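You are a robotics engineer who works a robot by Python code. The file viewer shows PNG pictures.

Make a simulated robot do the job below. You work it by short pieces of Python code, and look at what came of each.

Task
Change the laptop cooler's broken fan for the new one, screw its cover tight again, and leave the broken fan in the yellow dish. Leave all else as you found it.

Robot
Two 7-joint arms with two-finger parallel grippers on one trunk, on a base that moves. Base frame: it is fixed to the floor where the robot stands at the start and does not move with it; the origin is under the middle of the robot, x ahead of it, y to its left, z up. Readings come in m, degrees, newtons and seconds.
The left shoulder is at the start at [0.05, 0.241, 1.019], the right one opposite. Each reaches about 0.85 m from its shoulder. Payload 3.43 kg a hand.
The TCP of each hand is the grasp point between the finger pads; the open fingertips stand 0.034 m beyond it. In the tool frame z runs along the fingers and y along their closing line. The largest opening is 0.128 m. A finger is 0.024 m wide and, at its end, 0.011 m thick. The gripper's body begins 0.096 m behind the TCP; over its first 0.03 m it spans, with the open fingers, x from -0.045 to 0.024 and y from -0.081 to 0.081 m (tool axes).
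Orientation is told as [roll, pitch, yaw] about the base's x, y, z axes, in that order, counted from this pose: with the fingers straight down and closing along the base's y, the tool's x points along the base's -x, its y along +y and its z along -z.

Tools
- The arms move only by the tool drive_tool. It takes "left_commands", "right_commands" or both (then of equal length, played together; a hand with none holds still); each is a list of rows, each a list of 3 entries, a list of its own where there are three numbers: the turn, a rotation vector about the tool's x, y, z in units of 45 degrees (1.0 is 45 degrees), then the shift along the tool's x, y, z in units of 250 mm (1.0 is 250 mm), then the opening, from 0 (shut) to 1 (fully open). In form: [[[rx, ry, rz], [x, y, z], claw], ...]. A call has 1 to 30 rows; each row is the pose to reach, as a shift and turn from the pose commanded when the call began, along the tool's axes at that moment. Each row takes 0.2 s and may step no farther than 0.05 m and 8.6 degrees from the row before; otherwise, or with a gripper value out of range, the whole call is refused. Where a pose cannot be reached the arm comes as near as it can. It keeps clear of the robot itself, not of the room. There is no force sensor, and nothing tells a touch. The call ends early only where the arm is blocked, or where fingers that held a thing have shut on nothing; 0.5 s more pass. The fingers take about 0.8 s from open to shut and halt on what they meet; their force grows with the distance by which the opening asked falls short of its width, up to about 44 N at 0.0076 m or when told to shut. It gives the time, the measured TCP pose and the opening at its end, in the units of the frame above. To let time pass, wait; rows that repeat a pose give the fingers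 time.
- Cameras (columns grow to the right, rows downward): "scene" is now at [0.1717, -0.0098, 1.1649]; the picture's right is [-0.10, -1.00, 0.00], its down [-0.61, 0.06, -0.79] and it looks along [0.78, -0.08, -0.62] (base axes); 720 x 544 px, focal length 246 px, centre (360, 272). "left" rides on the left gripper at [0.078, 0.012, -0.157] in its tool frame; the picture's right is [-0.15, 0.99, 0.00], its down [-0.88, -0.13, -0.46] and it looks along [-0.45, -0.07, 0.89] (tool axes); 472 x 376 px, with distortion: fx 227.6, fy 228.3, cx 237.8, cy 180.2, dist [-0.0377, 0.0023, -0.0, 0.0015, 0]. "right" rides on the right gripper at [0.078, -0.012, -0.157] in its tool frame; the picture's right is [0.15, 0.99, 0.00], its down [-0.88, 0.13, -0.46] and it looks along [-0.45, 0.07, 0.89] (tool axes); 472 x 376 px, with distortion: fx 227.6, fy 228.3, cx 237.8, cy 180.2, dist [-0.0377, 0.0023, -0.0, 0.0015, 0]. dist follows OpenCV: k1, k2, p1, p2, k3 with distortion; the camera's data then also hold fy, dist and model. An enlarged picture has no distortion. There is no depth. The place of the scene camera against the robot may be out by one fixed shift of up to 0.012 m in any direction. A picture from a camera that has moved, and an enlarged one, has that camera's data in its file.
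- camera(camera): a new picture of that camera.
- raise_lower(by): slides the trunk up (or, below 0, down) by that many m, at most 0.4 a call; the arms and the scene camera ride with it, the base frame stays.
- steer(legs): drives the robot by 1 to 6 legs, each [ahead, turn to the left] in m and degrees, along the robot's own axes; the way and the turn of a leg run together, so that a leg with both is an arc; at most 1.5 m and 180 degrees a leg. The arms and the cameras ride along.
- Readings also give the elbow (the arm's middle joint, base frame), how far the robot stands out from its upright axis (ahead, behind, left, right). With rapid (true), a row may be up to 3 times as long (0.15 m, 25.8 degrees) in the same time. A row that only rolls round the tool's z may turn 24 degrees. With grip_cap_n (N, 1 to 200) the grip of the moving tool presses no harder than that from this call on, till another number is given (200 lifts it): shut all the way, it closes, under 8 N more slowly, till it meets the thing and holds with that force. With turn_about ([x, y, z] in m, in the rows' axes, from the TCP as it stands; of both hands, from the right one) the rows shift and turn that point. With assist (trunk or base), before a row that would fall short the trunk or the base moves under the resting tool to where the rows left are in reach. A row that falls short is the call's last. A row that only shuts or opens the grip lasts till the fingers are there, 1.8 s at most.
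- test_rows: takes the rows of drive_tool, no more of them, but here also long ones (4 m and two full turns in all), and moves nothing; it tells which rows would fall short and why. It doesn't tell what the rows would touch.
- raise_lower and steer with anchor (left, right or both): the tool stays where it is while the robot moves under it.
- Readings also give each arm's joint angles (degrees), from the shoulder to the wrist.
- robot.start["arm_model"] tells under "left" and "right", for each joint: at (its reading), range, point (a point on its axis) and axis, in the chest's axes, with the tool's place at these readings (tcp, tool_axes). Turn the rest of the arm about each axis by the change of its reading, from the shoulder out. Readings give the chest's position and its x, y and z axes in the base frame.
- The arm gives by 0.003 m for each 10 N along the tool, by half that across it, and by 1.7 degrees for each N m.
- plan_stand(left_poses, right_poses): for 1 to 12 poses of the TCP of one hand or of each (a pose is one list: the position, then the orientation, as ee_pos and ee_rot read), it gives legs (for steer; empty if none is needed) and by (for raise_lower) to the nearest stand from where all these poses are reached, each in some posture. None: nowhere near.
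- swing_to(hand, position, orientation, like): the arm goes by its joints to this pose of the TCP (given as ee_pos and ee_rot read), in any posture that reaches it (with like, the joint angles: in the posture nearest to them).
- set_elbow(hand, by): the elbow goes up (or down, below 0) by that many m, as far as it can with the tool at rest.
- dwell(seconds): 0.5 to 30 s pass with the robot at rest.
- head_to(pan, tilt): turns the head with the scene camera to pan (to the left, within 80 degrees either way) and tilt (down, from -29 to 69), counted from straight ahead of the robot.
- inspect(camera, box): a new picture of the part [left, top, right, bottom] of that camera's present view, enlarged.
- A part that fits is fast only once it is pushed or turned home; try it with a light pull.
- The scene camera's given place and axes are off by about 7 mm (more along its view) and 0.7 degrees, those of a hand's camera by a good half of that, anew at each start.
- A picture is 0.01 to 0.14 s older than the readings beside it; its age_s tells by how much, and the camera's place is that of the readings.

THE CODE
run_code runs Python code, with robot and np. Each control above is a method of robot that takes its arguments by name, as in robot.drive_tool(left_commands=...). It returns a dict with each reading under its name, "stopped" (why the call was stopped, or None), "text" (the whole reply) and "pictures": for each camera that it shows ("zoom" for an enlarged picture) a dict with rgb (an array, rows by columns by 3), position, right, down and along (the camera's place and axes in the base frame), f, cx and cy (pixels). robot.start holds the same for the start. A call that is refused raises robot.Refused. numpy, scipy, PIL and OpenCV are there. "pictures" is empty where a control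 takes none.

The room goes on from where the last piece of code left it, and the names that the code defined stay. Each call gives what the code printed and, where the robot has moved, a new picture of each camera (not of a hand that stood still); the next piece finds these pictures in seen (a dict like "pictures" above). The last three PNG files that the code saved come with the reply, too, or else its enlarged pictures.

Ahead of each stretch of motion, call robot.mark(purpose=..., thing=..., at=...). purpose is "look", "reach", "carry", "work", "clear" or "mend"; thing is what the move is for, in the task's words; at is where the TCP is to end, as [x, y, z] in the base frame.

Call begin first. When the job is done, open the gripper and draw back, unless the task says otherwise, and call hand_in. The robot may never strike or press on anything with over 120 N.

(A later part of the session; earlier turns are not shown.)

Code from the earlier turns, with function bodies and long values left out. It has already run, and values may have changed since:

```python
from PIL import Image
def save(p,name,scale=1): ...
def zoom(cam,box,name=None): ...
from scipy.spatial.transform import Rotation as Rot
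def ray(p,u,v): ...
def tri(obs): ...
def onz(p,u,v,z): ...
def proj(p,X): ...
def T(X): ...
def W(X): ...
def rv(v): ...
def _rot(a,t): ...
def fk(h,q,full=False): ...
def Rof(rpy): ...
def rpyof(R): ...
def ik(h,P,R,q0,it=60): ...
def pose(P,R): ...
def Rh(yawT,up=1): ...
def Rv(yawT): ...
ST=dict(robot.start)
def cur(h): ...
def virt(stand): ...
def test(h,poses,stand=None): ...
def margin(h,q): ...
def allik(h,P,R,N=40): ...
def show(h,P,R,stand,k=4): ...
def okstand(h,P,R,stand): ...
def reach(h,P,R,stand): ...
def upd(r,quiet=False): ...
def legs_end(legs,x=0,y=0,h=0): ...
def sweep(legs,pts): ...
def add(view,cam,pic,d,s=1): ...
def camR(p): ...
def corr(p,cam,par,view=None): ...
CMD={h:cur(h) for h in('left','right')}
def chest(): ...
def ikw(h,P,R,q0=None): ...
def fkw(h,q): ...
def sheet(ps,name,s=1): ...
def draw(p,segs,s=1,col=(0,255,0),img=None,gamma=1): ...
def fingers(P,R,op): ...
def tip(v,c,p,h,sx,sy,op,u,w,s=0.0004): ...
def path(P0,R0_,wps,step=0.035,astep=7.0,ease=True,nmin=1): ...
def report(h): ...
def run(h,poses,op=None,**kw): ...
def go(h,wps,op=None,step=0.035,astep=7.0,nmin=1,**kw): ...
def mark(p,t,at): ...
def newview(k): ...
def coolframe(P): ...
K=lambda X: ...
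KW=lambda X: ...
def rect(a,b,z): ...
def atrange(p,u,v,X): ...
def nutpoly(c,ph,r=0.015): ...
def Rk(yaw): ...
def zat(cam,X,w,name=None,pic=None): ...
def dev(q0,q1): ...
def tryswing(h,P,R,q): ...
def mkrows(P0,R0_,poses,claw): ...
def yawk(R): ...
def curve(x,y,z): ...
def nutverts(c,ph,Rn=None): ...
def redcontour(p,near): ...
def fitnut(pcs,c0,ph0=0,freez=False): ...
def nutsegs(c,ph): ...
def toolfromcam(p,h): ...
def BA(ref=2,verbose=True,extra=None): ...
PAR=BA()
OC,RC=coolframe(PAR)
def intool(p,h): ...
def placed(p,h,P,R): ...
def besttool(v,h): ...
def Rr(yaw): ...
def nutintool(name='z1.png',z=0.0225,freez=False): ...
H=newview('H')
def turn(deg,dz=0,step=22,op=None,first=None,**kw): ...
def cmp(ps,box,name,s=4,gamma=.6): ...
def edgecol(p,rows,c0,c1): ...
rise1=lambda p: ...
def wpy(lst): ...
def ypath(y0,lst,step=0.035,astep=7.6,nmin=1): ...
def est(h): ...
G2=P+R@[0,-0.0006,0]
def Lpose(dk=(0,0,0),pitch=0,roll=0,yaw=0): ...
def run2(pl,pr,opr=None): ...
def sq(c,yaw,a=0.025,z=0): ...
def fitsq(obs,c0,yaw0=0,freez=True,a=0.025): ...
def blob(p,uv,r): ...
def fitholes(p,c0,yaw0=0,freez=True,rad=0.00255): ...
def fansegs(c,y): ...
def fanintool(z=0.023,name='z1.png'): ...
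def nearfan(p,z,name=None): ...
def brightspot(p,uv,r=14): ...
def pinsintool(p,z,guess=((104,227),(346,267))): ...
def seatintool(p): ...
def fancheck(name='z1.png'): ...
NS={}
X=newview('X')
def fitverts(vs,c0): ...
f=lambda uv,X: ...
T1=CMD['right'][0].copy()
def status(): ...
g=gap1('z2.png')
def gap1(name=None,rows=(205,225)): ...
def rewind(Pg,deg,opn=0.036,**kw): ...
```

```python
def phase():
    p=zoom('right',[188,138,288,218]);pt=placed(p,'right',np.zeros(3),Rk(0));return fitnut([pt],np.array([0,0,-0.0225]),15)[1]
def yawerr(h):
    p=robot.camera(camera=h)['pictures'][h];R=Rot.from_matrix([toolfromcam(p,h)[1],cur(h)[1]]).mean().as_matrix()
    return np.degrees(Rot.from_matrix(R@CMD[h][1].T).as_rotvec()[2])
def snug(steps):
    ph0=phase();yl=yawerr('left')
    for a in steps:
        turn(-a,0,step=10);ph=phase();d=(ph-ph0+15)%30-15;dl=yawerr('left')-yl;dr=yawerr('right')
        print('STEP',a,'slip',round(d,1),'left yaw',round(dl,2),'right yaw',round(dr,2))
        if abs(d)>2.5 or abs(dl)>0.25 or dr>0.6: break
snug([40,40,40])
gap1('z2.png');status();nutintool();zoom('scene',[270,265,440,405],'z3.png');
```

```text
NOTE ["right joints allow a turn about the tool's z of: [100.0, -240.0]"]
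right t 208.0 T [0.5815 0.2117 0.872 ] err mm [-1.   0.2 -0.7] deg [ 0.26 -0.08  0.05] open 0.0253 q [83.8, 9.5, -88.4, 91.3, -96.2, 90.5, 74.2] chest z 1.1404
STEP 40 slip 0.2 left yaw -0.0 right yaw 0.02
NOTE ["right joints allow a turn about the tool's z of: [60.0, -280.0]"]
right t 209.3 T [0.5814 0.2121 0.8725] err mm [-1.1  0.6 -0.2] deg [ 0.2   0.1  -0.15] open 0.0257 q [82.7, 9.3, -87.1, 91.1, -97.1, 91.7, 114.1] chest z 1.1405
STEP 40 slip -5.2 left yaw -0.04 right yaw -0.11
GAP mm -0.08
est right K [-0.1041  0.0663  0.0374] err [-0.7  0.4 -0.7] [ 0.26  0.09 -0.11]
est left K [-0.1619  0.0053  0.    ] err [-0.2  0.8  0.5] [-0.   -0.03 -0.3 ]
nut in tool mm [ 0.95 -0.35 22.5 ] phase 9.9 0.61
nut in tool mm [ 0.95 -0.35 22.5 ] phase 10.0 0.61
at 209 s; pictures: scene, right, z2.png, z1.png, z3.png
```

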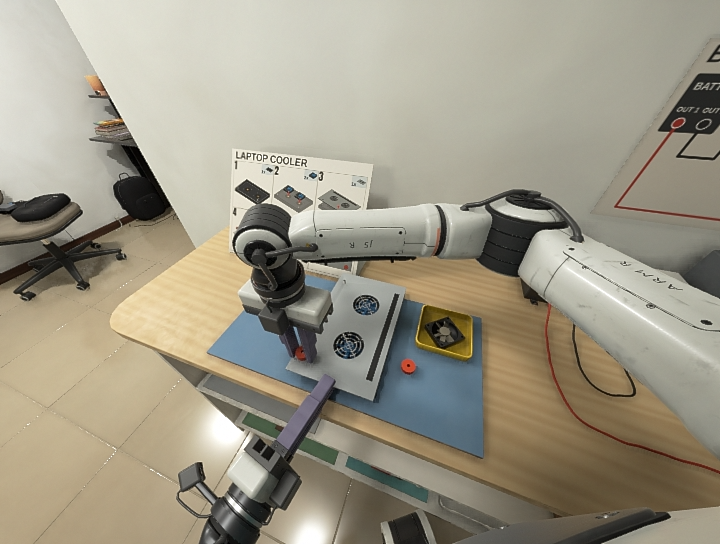

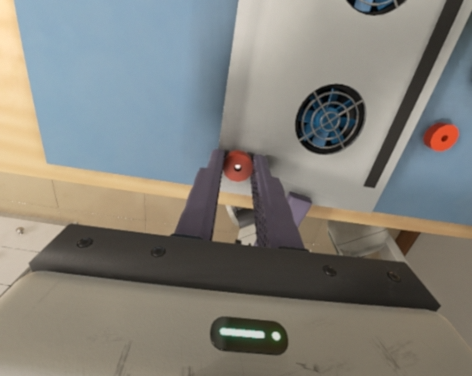

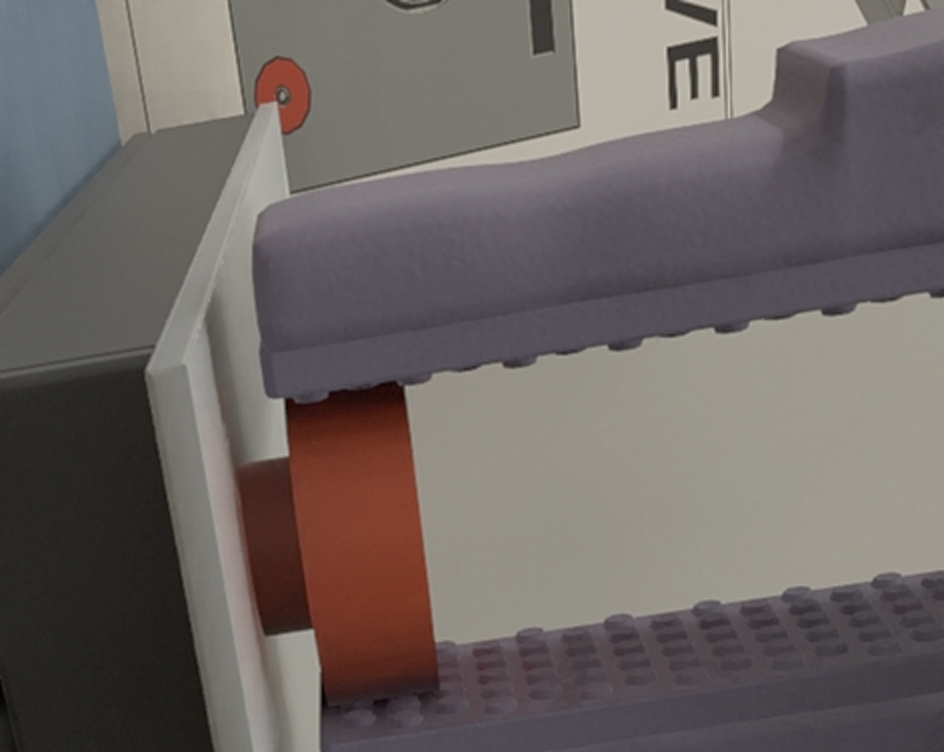

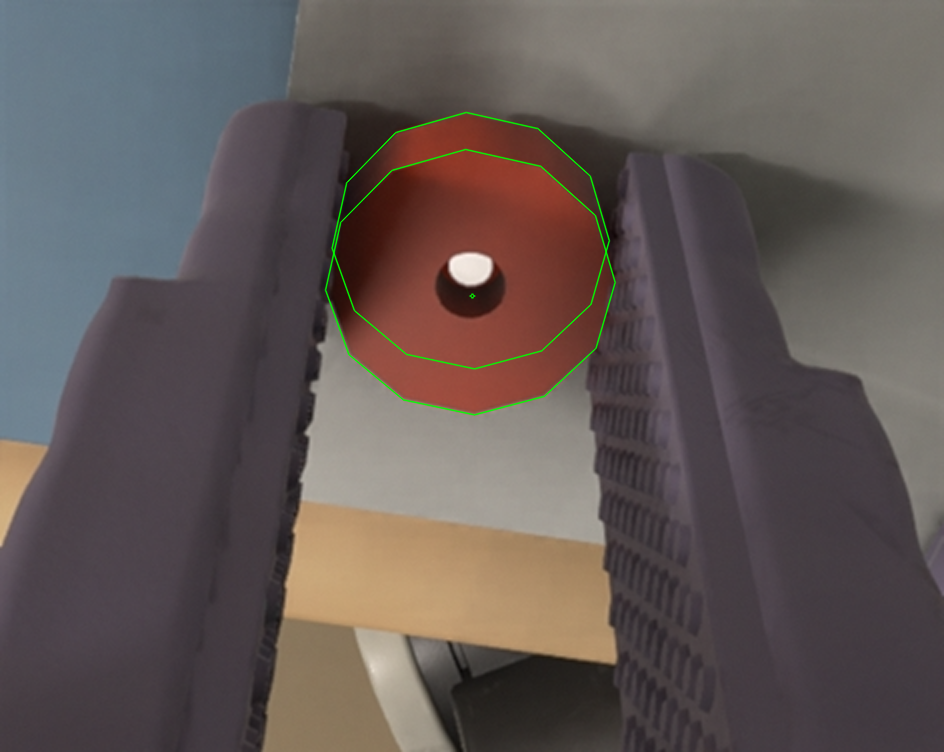

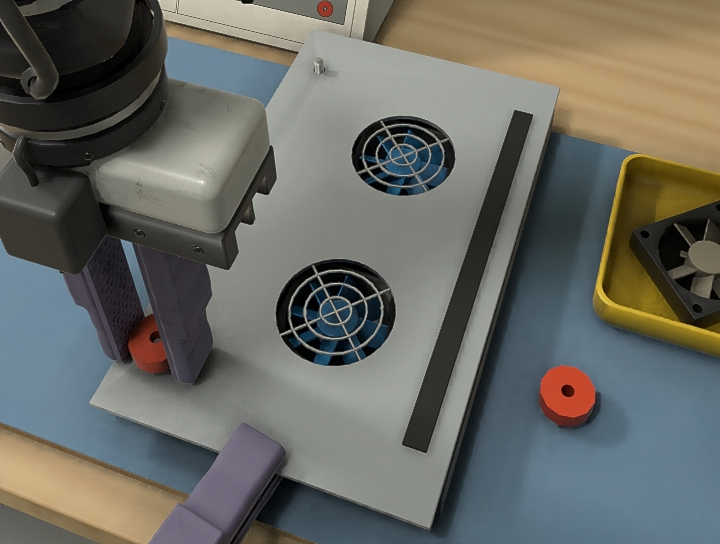

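```python
ph0=phase();P,R=CMD['right']
run('right',[(P,R)]+[(P,R@rv([0,0,np.radians(a)])) for a in(5,10,15,20)],0,grip_cap_n=200)
print('slip',(phase()-ph0)%30);gap1('z2.png');status();nutintool();zoom('scene',[270,265,440,405],'z3.png');
```

```text
NOTE ["right joints allow a turn about the tool's z of: [40.0, -300.0]"]
right t 210.7 T [0.5818 0.2119 0.8724] err mm [-0.8  0.4 -0.3] deg [0.2  0.   0.25] open 0.0241 q [82.7, 9.2, -87.2, 90.9, -97.1, 91.8, 133.7] chest z 1.1405
slip 12.187932963894472
GAP mm -0.04
est right K [-0.1034  0.066   0.0374] err [-0.1  0.1 -0.8] [ 0.22 -0.06  0.25]
est left K [-0.1619  0.0052  0.    ] err [-0.2  0.7  0.5] [-0.05 -0.02 -0.29]
nut in tool mm [ 0.34 -0.32 22.5 ] phase -8.1 0.56
nut in tool mm [ 0.34 -0.32 22.5 ] phase -8.0 0.56
at 211 s; pictures: scene, right, z2.png, z1.png, z3.png
```

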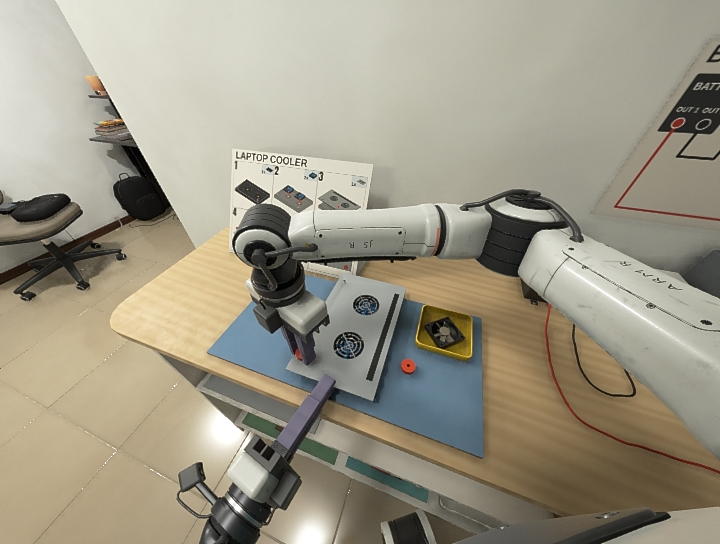

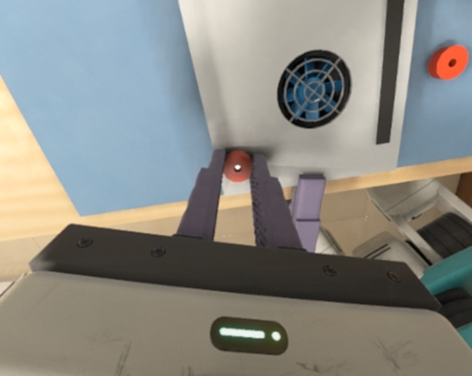

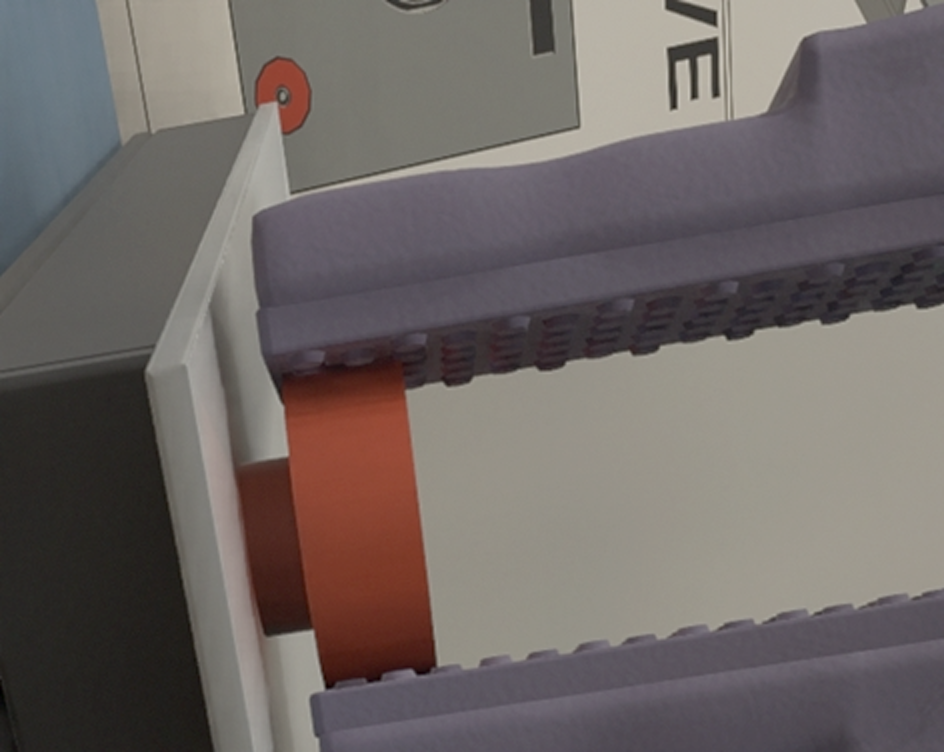

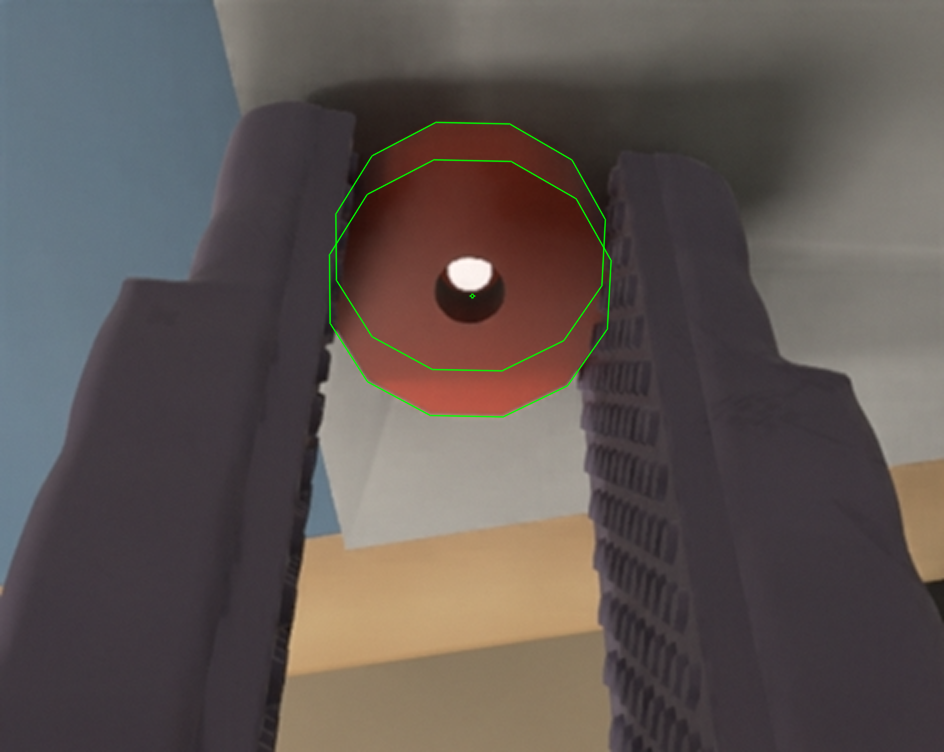

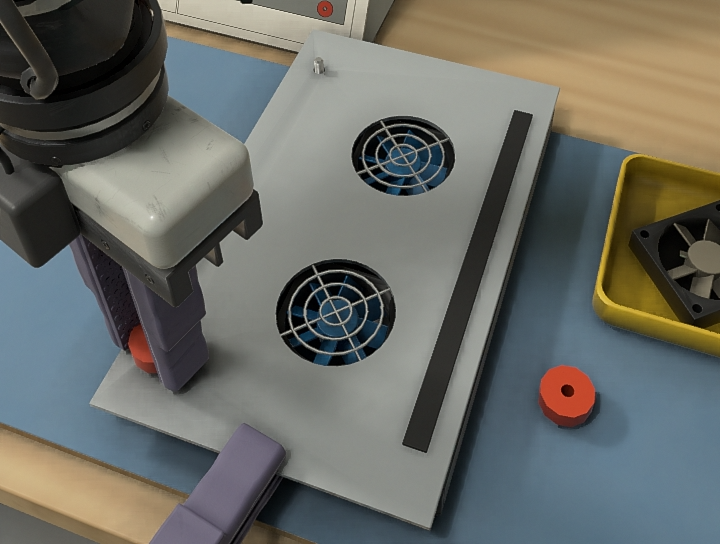

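```python
ph0=phase();P,R=CMD['right']
run('right',[(P,R@rv([0,0,np.radians(a)])) for a in(6,12,18,25)])
print('slip',(phase()-ph0)%30);gap1('z2.png');status();nutintool();
```

```text
NOTE ["right joints allow a turn about the tool's z of: [10.0, -330.0]"]
right t 212.0 T [0.5818 0.2117 0.8723] err mm [-0.7  0.3 -0.4] deg [0.34 0.   0.45] open 0.0239 q [81.9, 9.3, -86.2, 91.1, -98.0, 92.5, 158.5] chest z 1.1405
slip 0.2758720070962468
GAP mm 0.02
est right K [-0.1037  0.0658  0.0373] err [-0.3 -0.1 -0.8] [0.37 0.   0.44]
est left K [-0.1619  0.0052  0.    ] err [-0.2  0.7  0.5] [-0.06 -0.02 -0.29]
nut in tool mm [ 0.29 -0.27 22.5 ] phase -7.4 0.54
nut in tool mm [ 0.29 -0.27 22.5 ] phase -7.3 0.57
at 212 s; pictures: scene, right, z2.png, z1.png
```

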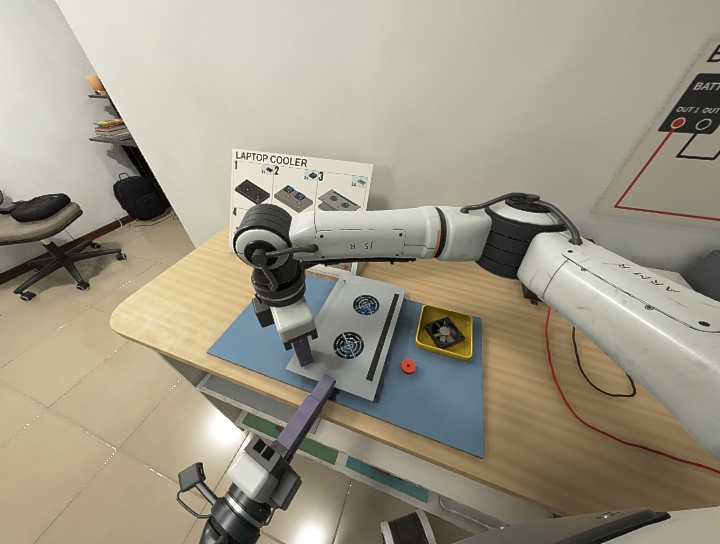

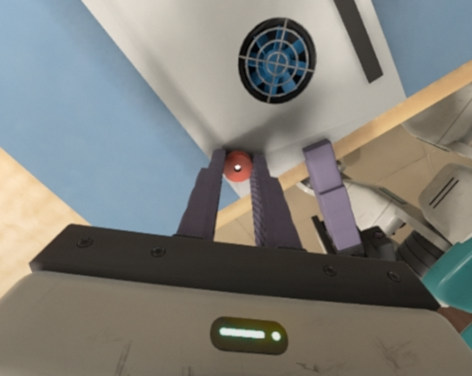

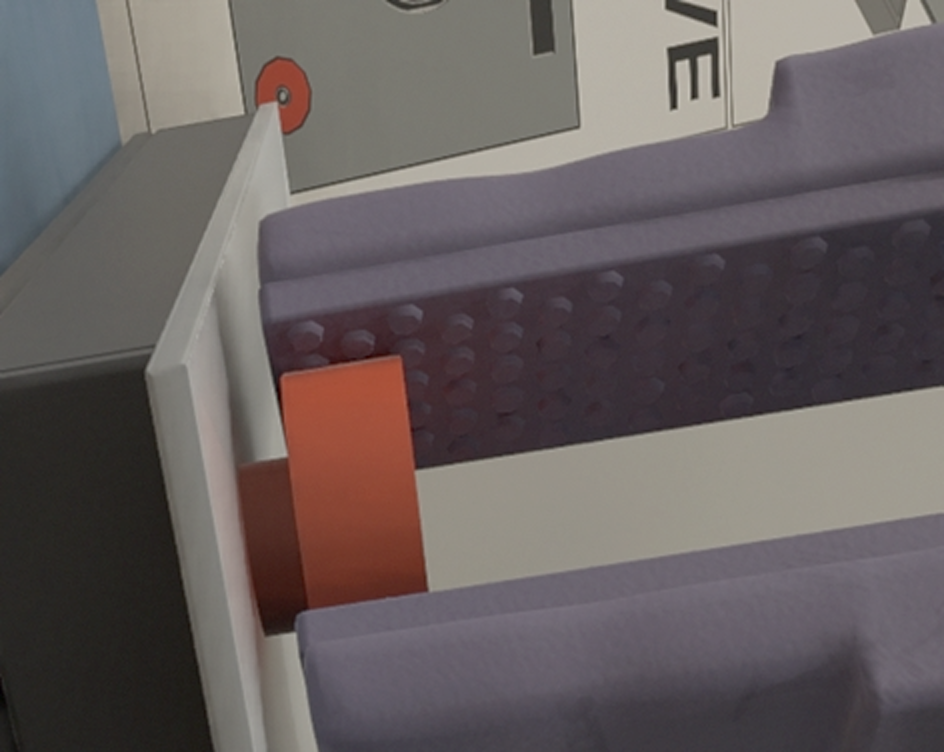

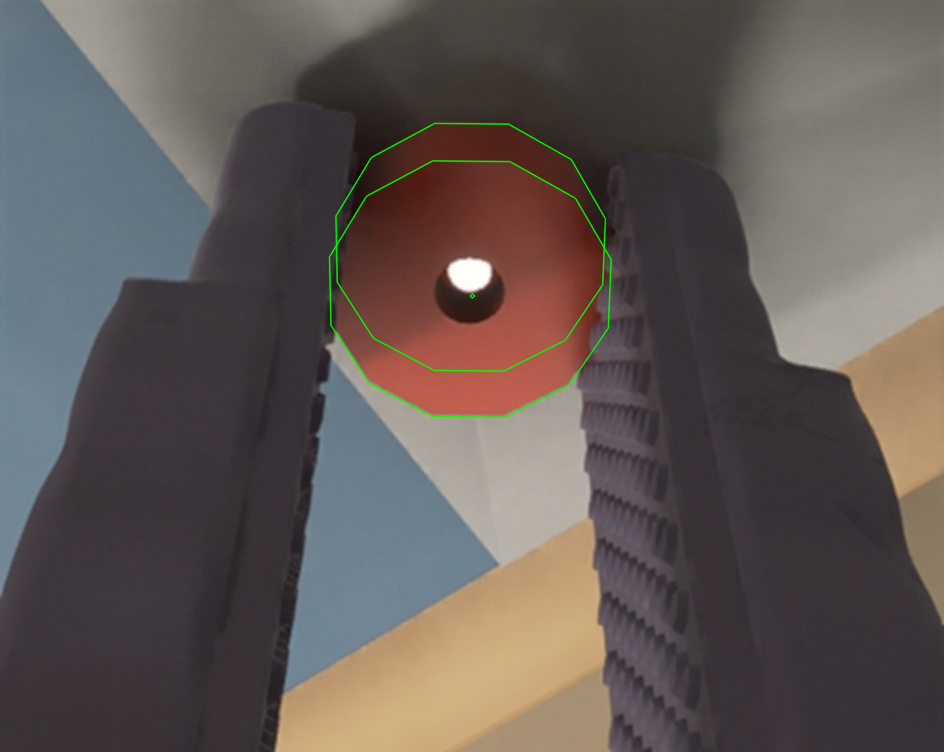

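```python
rewind(T1+[0,0,0.0004],127);nutintool(None);print(yawerr('right'))
def snug(steps):
    ph0=phase();yl=yawerr('left');pl0=est('left')[0]
    for a in steps:
        turn(-a,0,step=7);ph=phase();d=(ph-ph0+9)%30-9;ph0=ph;dl=yawerr('left')-yl;dr=yawerr('right')
        print('STEP',a,'phase',round(ph%30,1),'slip',round(d,1),'left yaw',round(dl,2),'right yaw',round(dr,2))
        if d>12 or abs(dl)>0.2 or dr>0.8: break
snug([22,22,22,22])
gap1('z2.png');status();nutintool();zoom('scene',[270,265,440,405],'z3.png');
```

```text
NOTE ["right joints allow a turn about the tool's z of: [140.0, -200.0]"]
right t 214.7 T [0.5818 0.2122 0.8725] err mm [-0.8  0.8 -0. ] deg [-0.17  0.25  0.24] open 0.0249 q [85.1, 9.1, -89.8, 90.5, -94.5, 89.6, 31.6] chest z 1.1405
nut in tool mm [ 0.68 -0.33 22.5 ] phase 14.8 0.71
0.2507072737342332
est left K [-0.1619  0.0052  0.    ] err [-0.2  0.7  0.5] [-0.06 -0.02 -0.28]
NOTE ["right joints allow a turn about the tool's z of: [120.0, -220.0]"]
right t 215.9 T [0.5817 0.2121 0.8725] err mm [-0.8  0.6 -0. ] deg [0.03 0.1  0.55] open 0.0249 q [84.6, 9.3, -89.3, 90.8, -95.1, 89.9, 53.4] chest z 1.1405
STEP 22 phase 15.0 slip 0.3 left yaw -0.0 right yaw 0.61
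NOTE ["right joints allow a turn about the tool's z of: [100.0, -240.0]"]
right t 216.9 T [0.5817 0.212  0.8725] err mm [-0.8  0.5 -0. ] deg [0.01 0.24 0.85] open 0.0249 q [84.1, 9.3, -88.7, 91.0, -95.7, 90.4, 75.2] chest z 1.1405
STEP 22 phase 15.0 slip -0.0 left yaw 0.0 right yaw 0.87
GAP mm -inf
est right K [-0.104   0.0657  0.0376] err [-0.7 -0.1 -0.3] [0.14 0.22 0.87]
est left K [-0.1619  0.0051  0.    ] err [-0.2  0.6  0.5] [-0.06 -0.02 -0.28]
nut in tool mm [ 0.71 -0.34 22.5 ] phase 14.8 0.53
nut in tool mm [ 0.71 -0.34 22.5 ] phase 14.9 0.53
at 217 s; pictures: scene, right, z2.png, z1.png, z3.png
```

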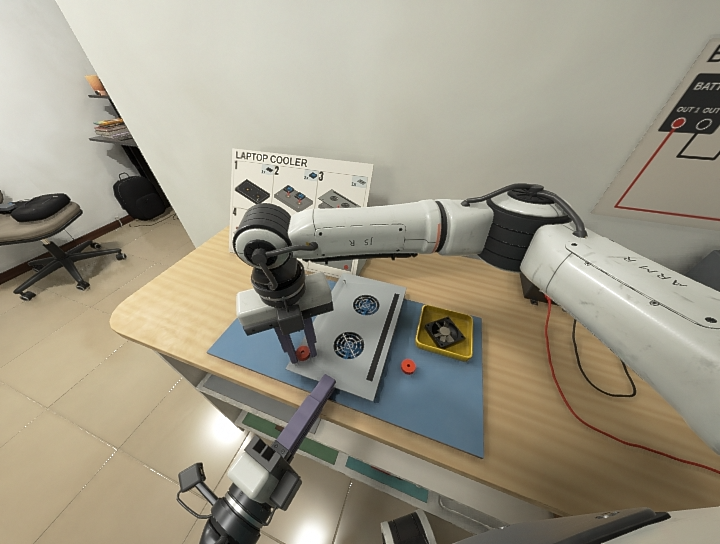

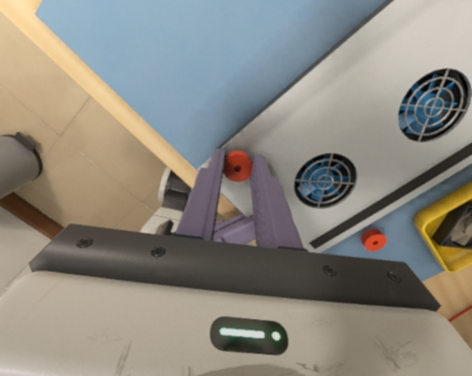

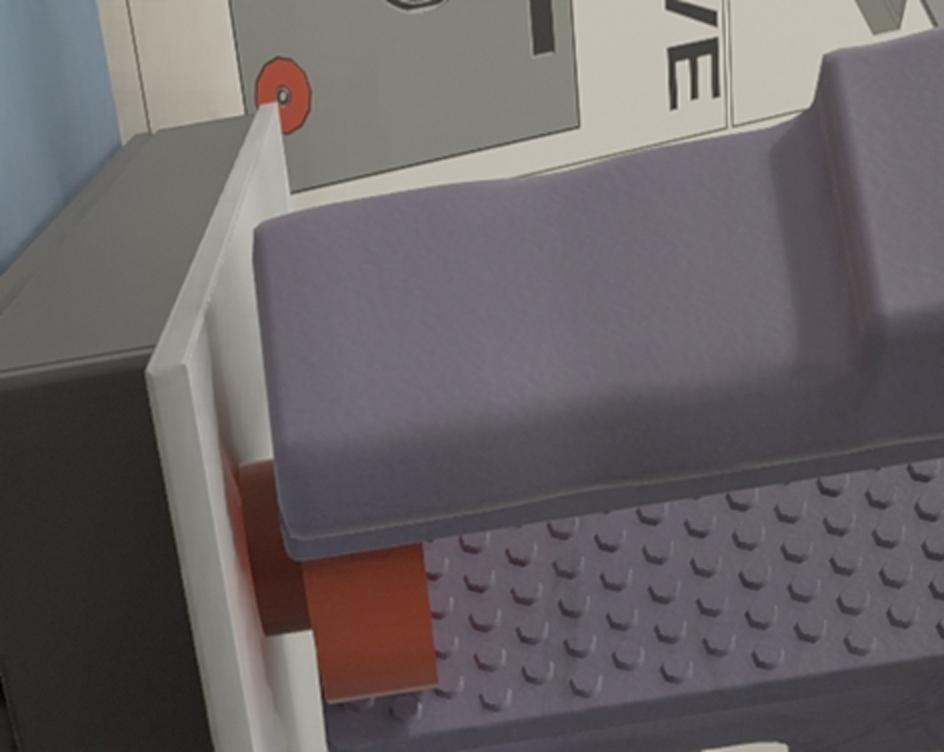

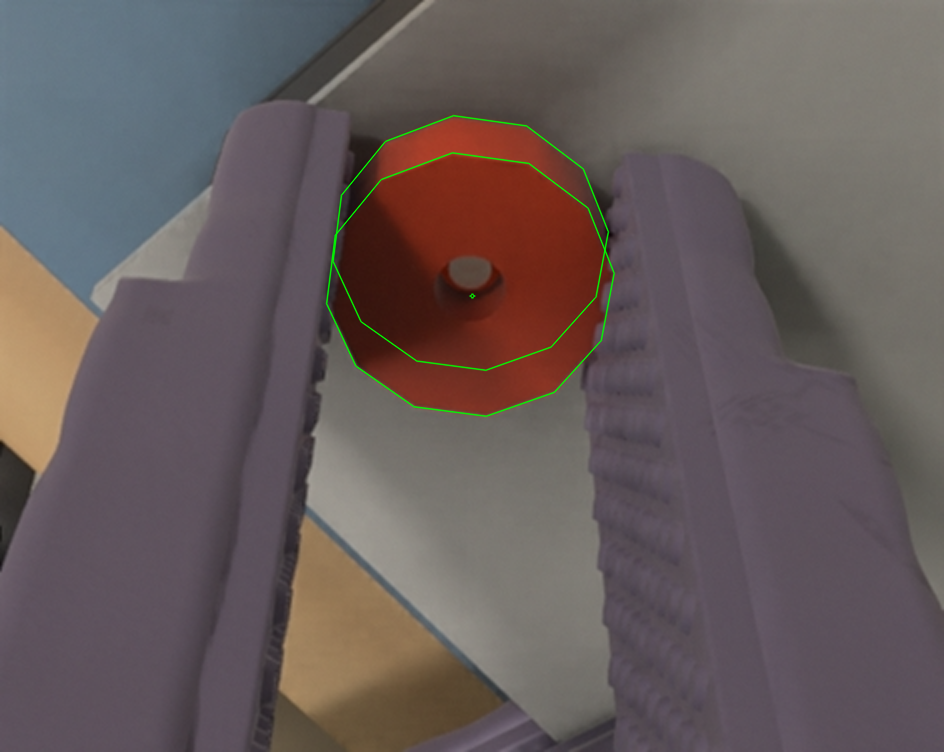

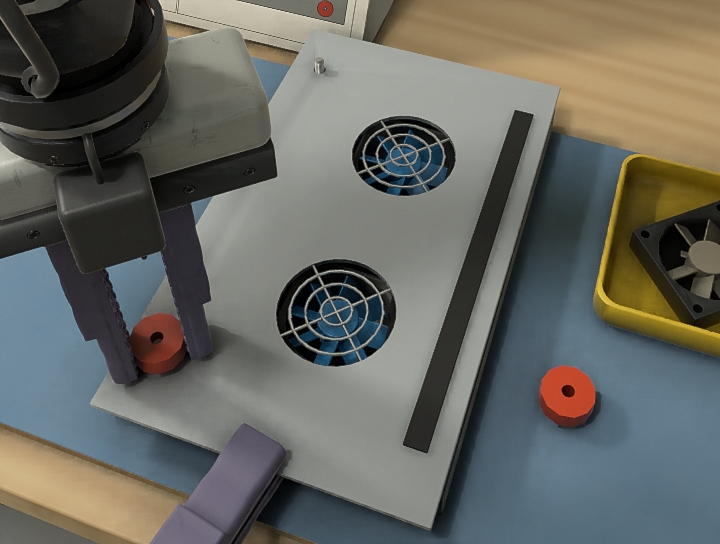

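```python
P,R=CMD['right'];y0=yawk(R);print(y0)
yb=NS['b'][1]+75
GB=NS['b'][0]+[0,0,0.0225]+RC@[0.0005,0.001,0.001]
mark('clear',"cover's near thumb nut",P+[0,0,0.04]);run('right',[(P,R)],0.042)
ps=ypath(y0,[(P+[0,0,0.02],y0+10),(P+[0,0,0.04]-0.03*RC[:,1]+0.008*RC[:,0],y0+45),(GB+[0,0,0.06]+0.012*RC[:,1],yb-28),(GB+[0,0,0.021],yb)],step=[.012,.03,.035,.02],astep=8.3)
t=test('right',ps)['text'];print(len(ps),t);assert 'every' in t
mark('reach',"cover's far thumb nut",GB);run('right',ps)
Pe,Re=est('right');dz=Pe[2]-NS['b'][0][2];_,c=nutintool('z1.png',z=dz);_,c2=nutintool(None,z=dz,freez=True)
p=zoom('left',[200,15,300,95]);sheet([H['l'],p],'z2.png',1.6)
X['sa2']=zoom('scene',[285,338,325,368]);X['sb2']=zoom('scene',[329,269,361,293]);sheet([X['sa2'],X['sb2']],'z3.png')
```

```text
-140.82016954786297
NOTE ["right joints allow a turn about the tool's z of: [100.0, -240.0]"]
right t 217.7 T [0.5817 0.2117 0.8723] err mm [-0.8  0.2 -0.2] deg [0.08 0.16 0.25] open 0.042 q [84.1, 9.3, -88.7, 90.9, -95.6, 90.4, 75.9] chest z 1.1405
26 every row is in reach
NOTE ["right joints allow a turn about the tool's z of: [310.0, -30.0]"]
right t 223.5 T [0.6319 0.0169 0.8658] err mm [-1.6 -1.  -0.2] deg [ 0.09  0.26 -0.1 ] open 0.042 q [82.3, 47.4, -89.1, 124.6, -96.8, 89.1, -137.7] chest z 1.1401
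est right K [-0.0517 -0.1274  0.0307] err [-2.1 -0.5 -0.7] [ 0.03  0.2  -0.07]
nut in tool mm [-0.22 -0.96 43.77] phase 14.6 0.78
nut in tool mm [-0.17 -0.96 43.67] phase 14.6 0.79
at 224 s; pictures: scene, right, z1.png, z2.png, z3.png
```

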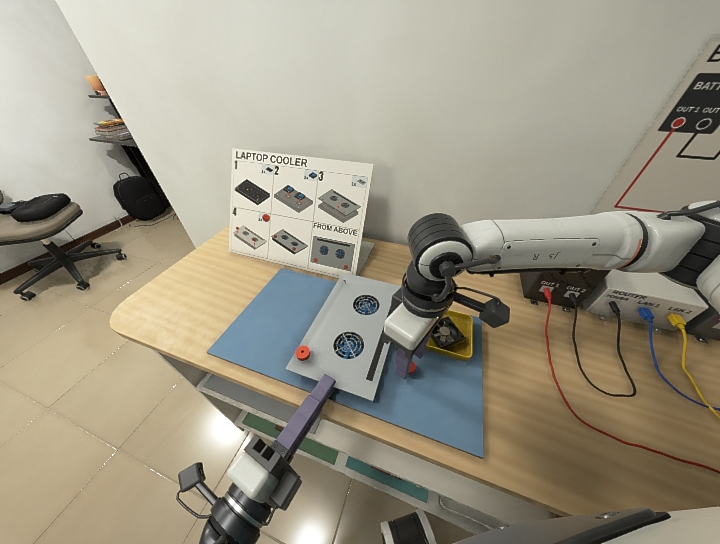

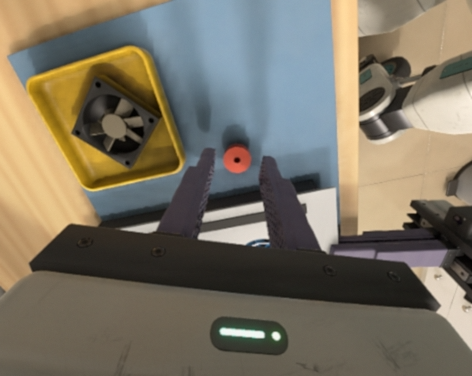

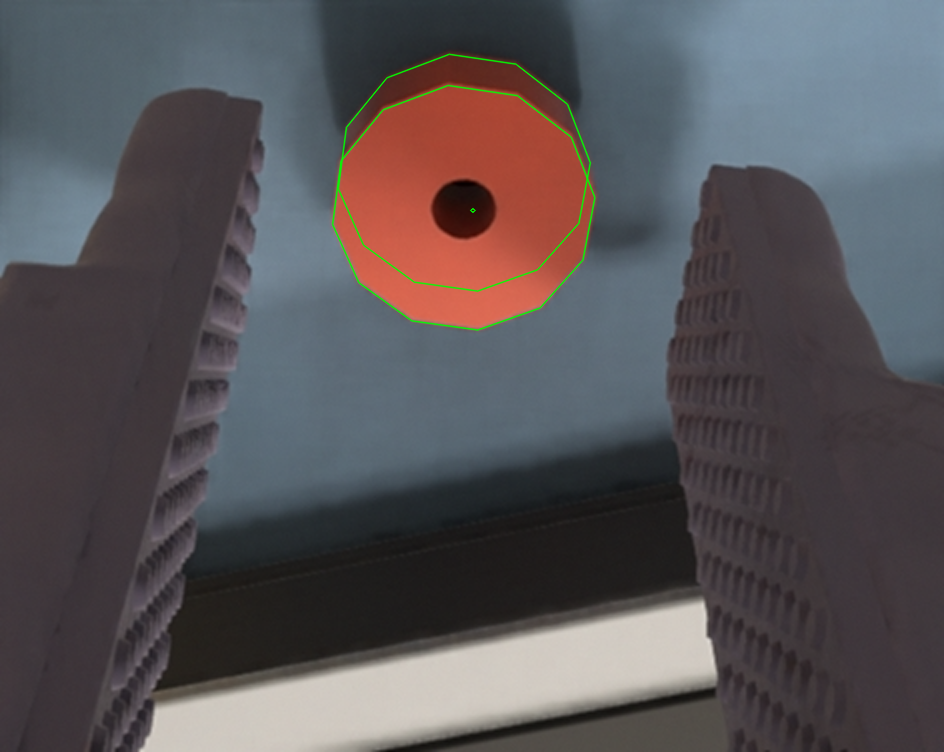

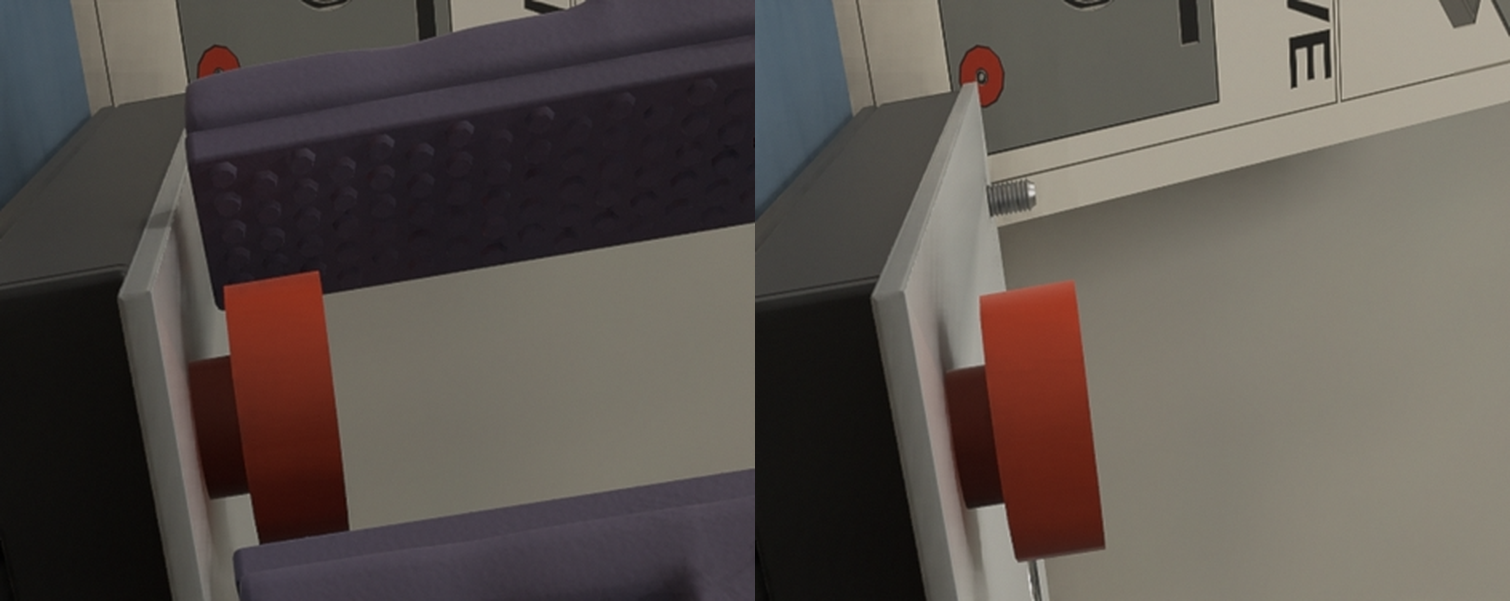

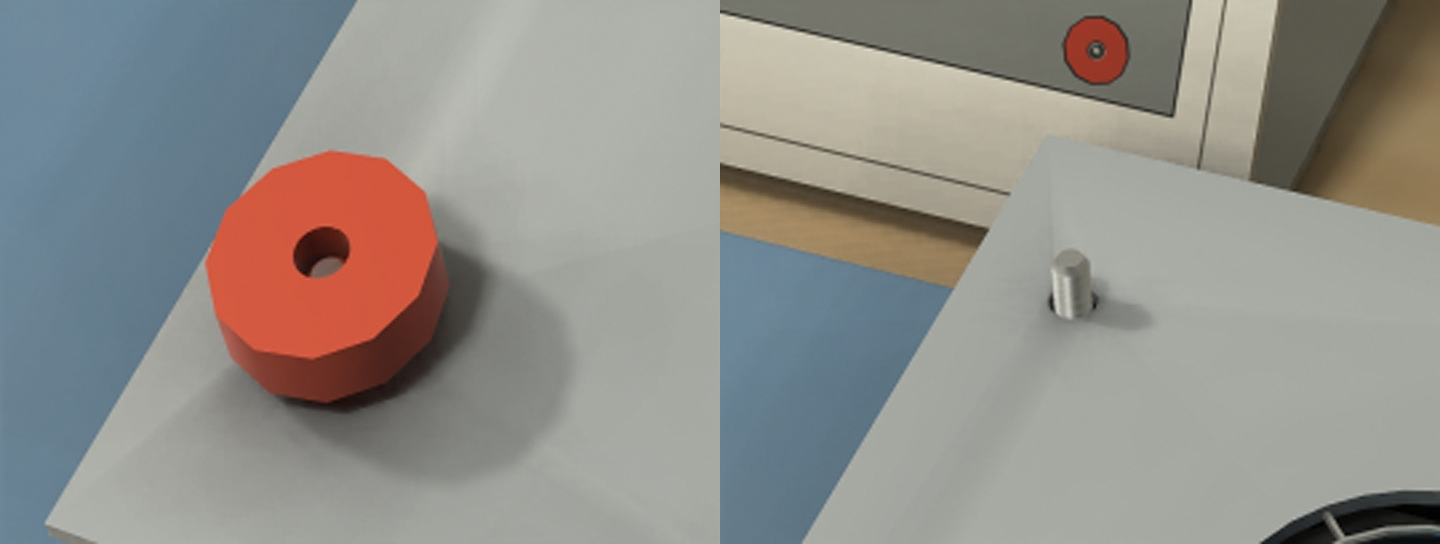

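```python
P,R=CMD['right'];GB=P+R@[c[0],c[1]+0.0002,0.0437-0.0225]
ps=path(P,R,[(GB,R)],step=0.011)
run('right',ps+[ps[-1]],[0.042]*len(ps)+[0]);Pe,Re=est('right');zb=Pe[2]-NS['b'][0][2];_,cb=nutintool(None,z=zb);_,cb2=nutintool(None,freez=True)
ST2=onz(corr(X['sb2'],'s',PAR),350,258.5,OC[2]+0.009);print(K(ST2))
assert 0.022<ST['right_opening']<0.028 and abs(cb[0])<0.002
T2=G2+RC@[-0.0004,-0.0002,0]
P=CMD['right'][0]
ps=ypath(yb,[(P+[0,0,0.025],yb),(P+[0,0,0.055]+0.012*RC[:,1]+0.01*RC[:,0],yb-1),(T2+[0,0,0.034]-0.012*RC[:,1]-0.01*RC[:,0],64),(T2+[0,0,0.02],64),(T2+[0,0,0.0135],64)],step=[.013,.02,.04,.014,.006])
mark('carry',"cover's far thumb nut",T2+[0,0,0.005])
run('right',ps);est('right');est('left')
Z=newview('Z');Z['l']=zoom('left',[200,10,280,74]);save(Z['l'],'z1.png',2.5);Z['sb']=zoom('scene',[325,262,365,292],'z2.png');Z['r'],cb=nutintool('z3.png',z=zb)
```

```text
NOTE ["right joints allow a turn about the tool's z of: [310.0, -30.0]"]
right t 225.5 T [0.6347 0.0167 0.8442] err mm [ 0.4 -1.1 -0.6] deg [-0.04  0.21 -0.2 ] open 0.0258 q [79.9, 47.3, -90.7, 123.5, -100.0, 87.1, -138.3] chest z 1.14
est right K [-0.0487 -0.1274  0.0093] err [ 0.1 -0.4 -0.9] [-0.03  0.17 -0.15]
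nut in tool mm [ 0.87 -0.26 22.38] phase 14.5 0.76
nut in tool mm [ 1.   -0.27 22.09] phase 14.4 0.75
[0.1062 0.066  0.009 ]
NOTE ["right joints allow a turn about the tool's z of: [340.0, 0.0]"]
right t 228.5 T [0.7918 0.2099 0.8855] err mm [ 0.1  0.2 -1.2] deg [-0.07  0.13  0.15] open 0.0258 q [87.1, 10.0, -87.4, 51.2, -93.5, 90.2, -169.5] chest z 1.1395
est right K [0.1061 0.0659 0.0507] err [ 0.3 -1.2 -1.4] [-0.14  0.1   0.16]
est left K [-0.162   0.0049  0.    ] err [-0.2  0.4  0.5] [-0.06 -0.02 -0.2 ]
nut in tool mm [ 0.95 -0.25 22.38] phase 14.6 0.73
at 229 s; pictures: scene, right, z1.png, z2.png, z3.png
```

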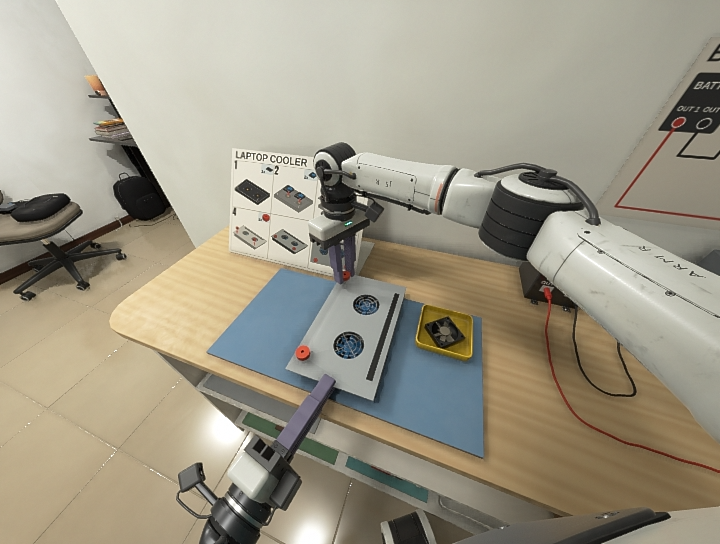

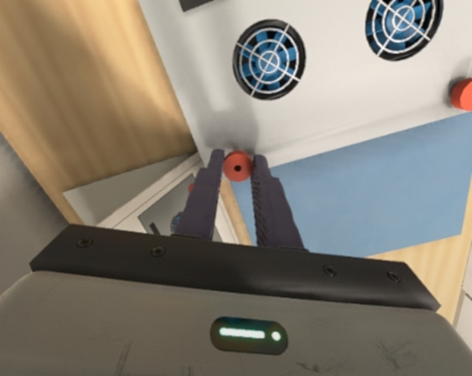

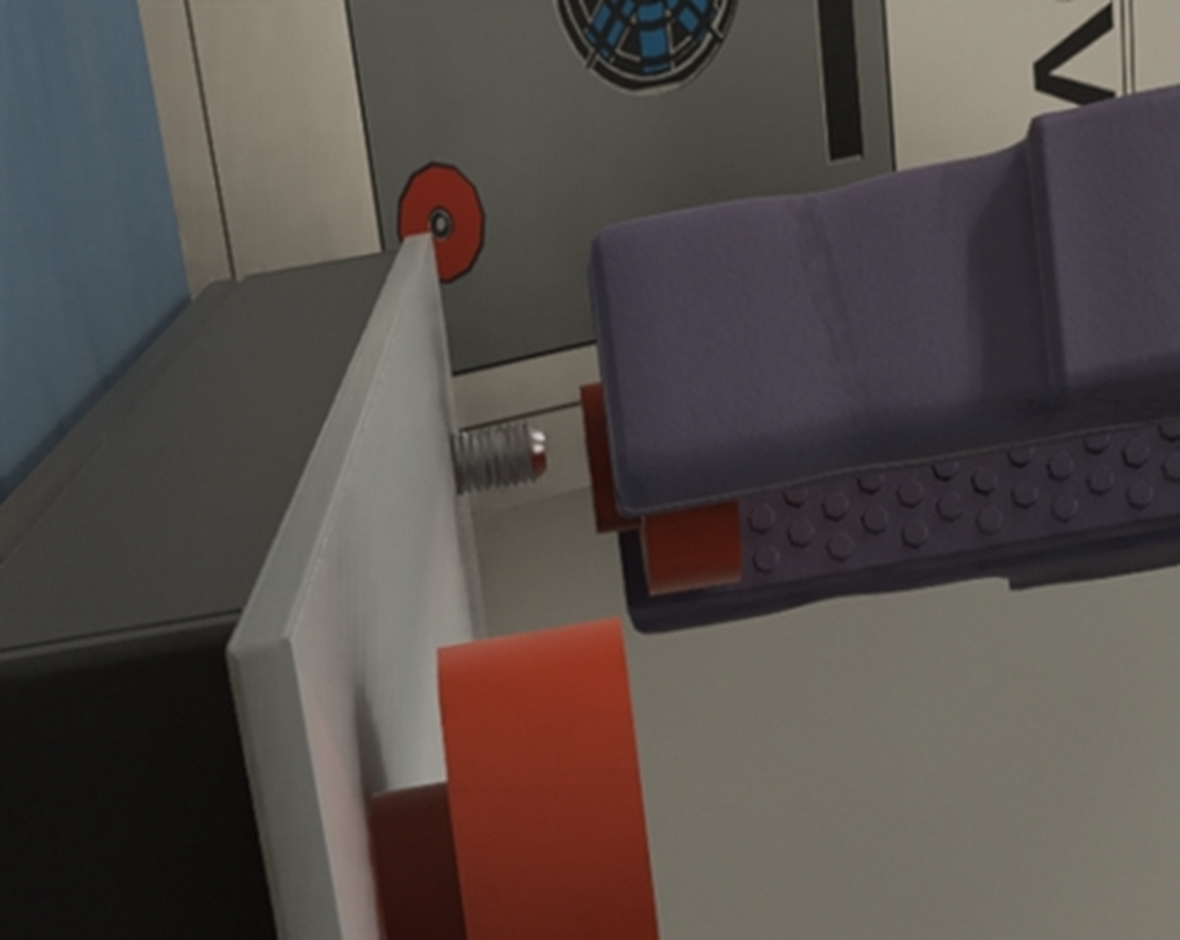

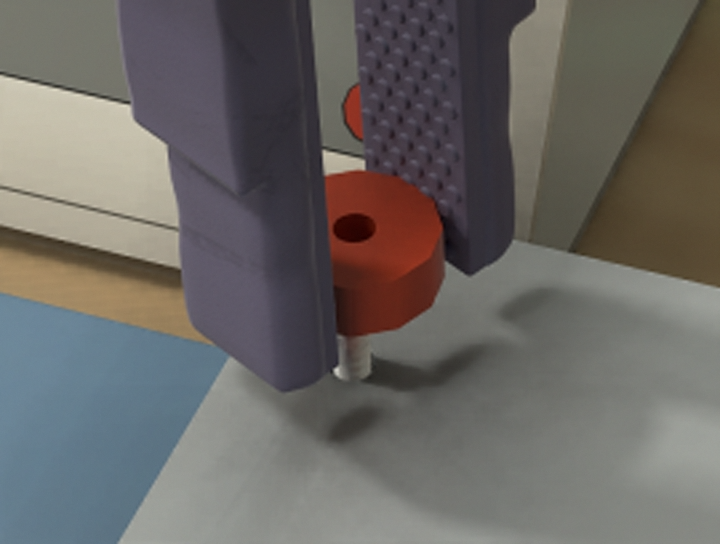

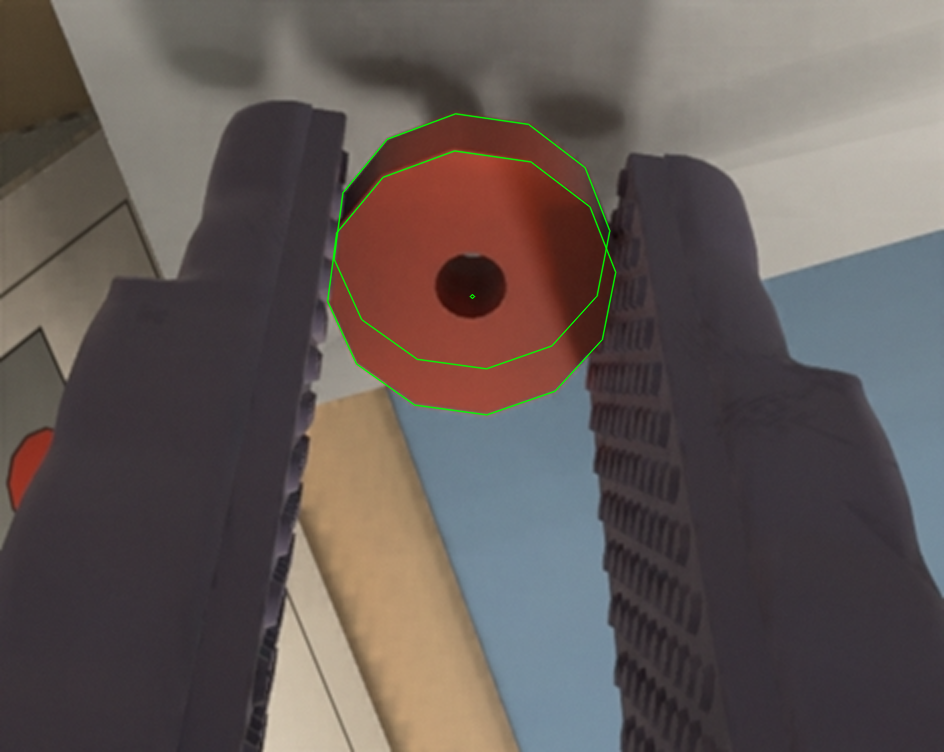

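```python
pl_=placed(Z['l'],'left',*est('left'))
f=lambda uv,X:K(atrange(pl_,uv[0]/2.5,uv[1]/2.5,X.copy()))*1e3
s=f((546,452),ST2);cc=(f((581,387),ST2)+f((596,533),ST2))/2;print('collar - stud tip',cc-s)
h=onz(corr(Z['sb'],'s',PAR),353.5,227.5,ST2[2]+(cc-s)[2]*1e-3+0.015);print('scene',(K(h)-K(ST2))*1e3)
Pe,Re=est('right');print('readings',(K(Pe+Re@cb)-K(ST2))*1e3)
pt2=placed(Z['r'],'right',np.zeros(3),Rk(64.15));z=-(zb+0.015+0.009+(cc-s)[2]*1e-3);n0=Rk(64.15)@cb
print([((onz(pt2,u/2,v/2,z)-n0)@RC*1e3).round(1) for u,v in((52,0),(162,276),(766,279),(944,229))])
```

```text
est left K [-0.162   0.0049  0.    ] err [-0.2  0.4  0.5] [-0.06 -0.02 -0.2 ]
collar - stud tip [-0.1505 -1.457   4.4471]
scene [ 0.7564 -1.4497 19.4471]
est right K [0.1061 0.0659 0.0507] err [ 0.3 -1.2 -1.4] [-0.14  0.1   0.16]
readings [-0.2597 -1.1854 19.3356]
[array([ 34.6, -30.7, -28.4]), array([ 35. ,   1. , -28.4]), array([-26.6,  20.8, -28.4]), array([-45.9,  20.8, -28.4])]
at 229 s; pictures: none, as the robot has not moved
```

```python
P,R=CMD['right'];P=P+RC@[0.0001,0.0014,-0.0025];run('right',[(P,R)]);Pe,Re=est('right');print('readings',(K(Pe+Re@cb)-K(ST2))*1e3)
Z['l2']=zoom('left',[200,10,280,74]);save(Z['l2'],'z1.png',2.5);Z['sb2']=zoom('scene',[325,262,365,292],'z2.png')
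```

```text
NOTE ["right joints allow a turn about the tool's z of: [340.0, 0.0]"]
right t 229.0 T [0.7922 0.2093 0.8834] err mm [ 0.4 -1.8 -0.8] deg [-0.07  0.13  0.15] open 0.0258 q [86.9, 9.6, -87.5, 50.6, -93.6, 90.0, -169.7] chest z 1.1395
est right K [0.1063 0.0676 0.0493] err [ 0.4 -0.9 -0.3] [-0.16  0.08  0.14]
readings [-0.0823  0.5352 17.918 ]
at 229 s; pictures: scene, z1.png, z2.png
```

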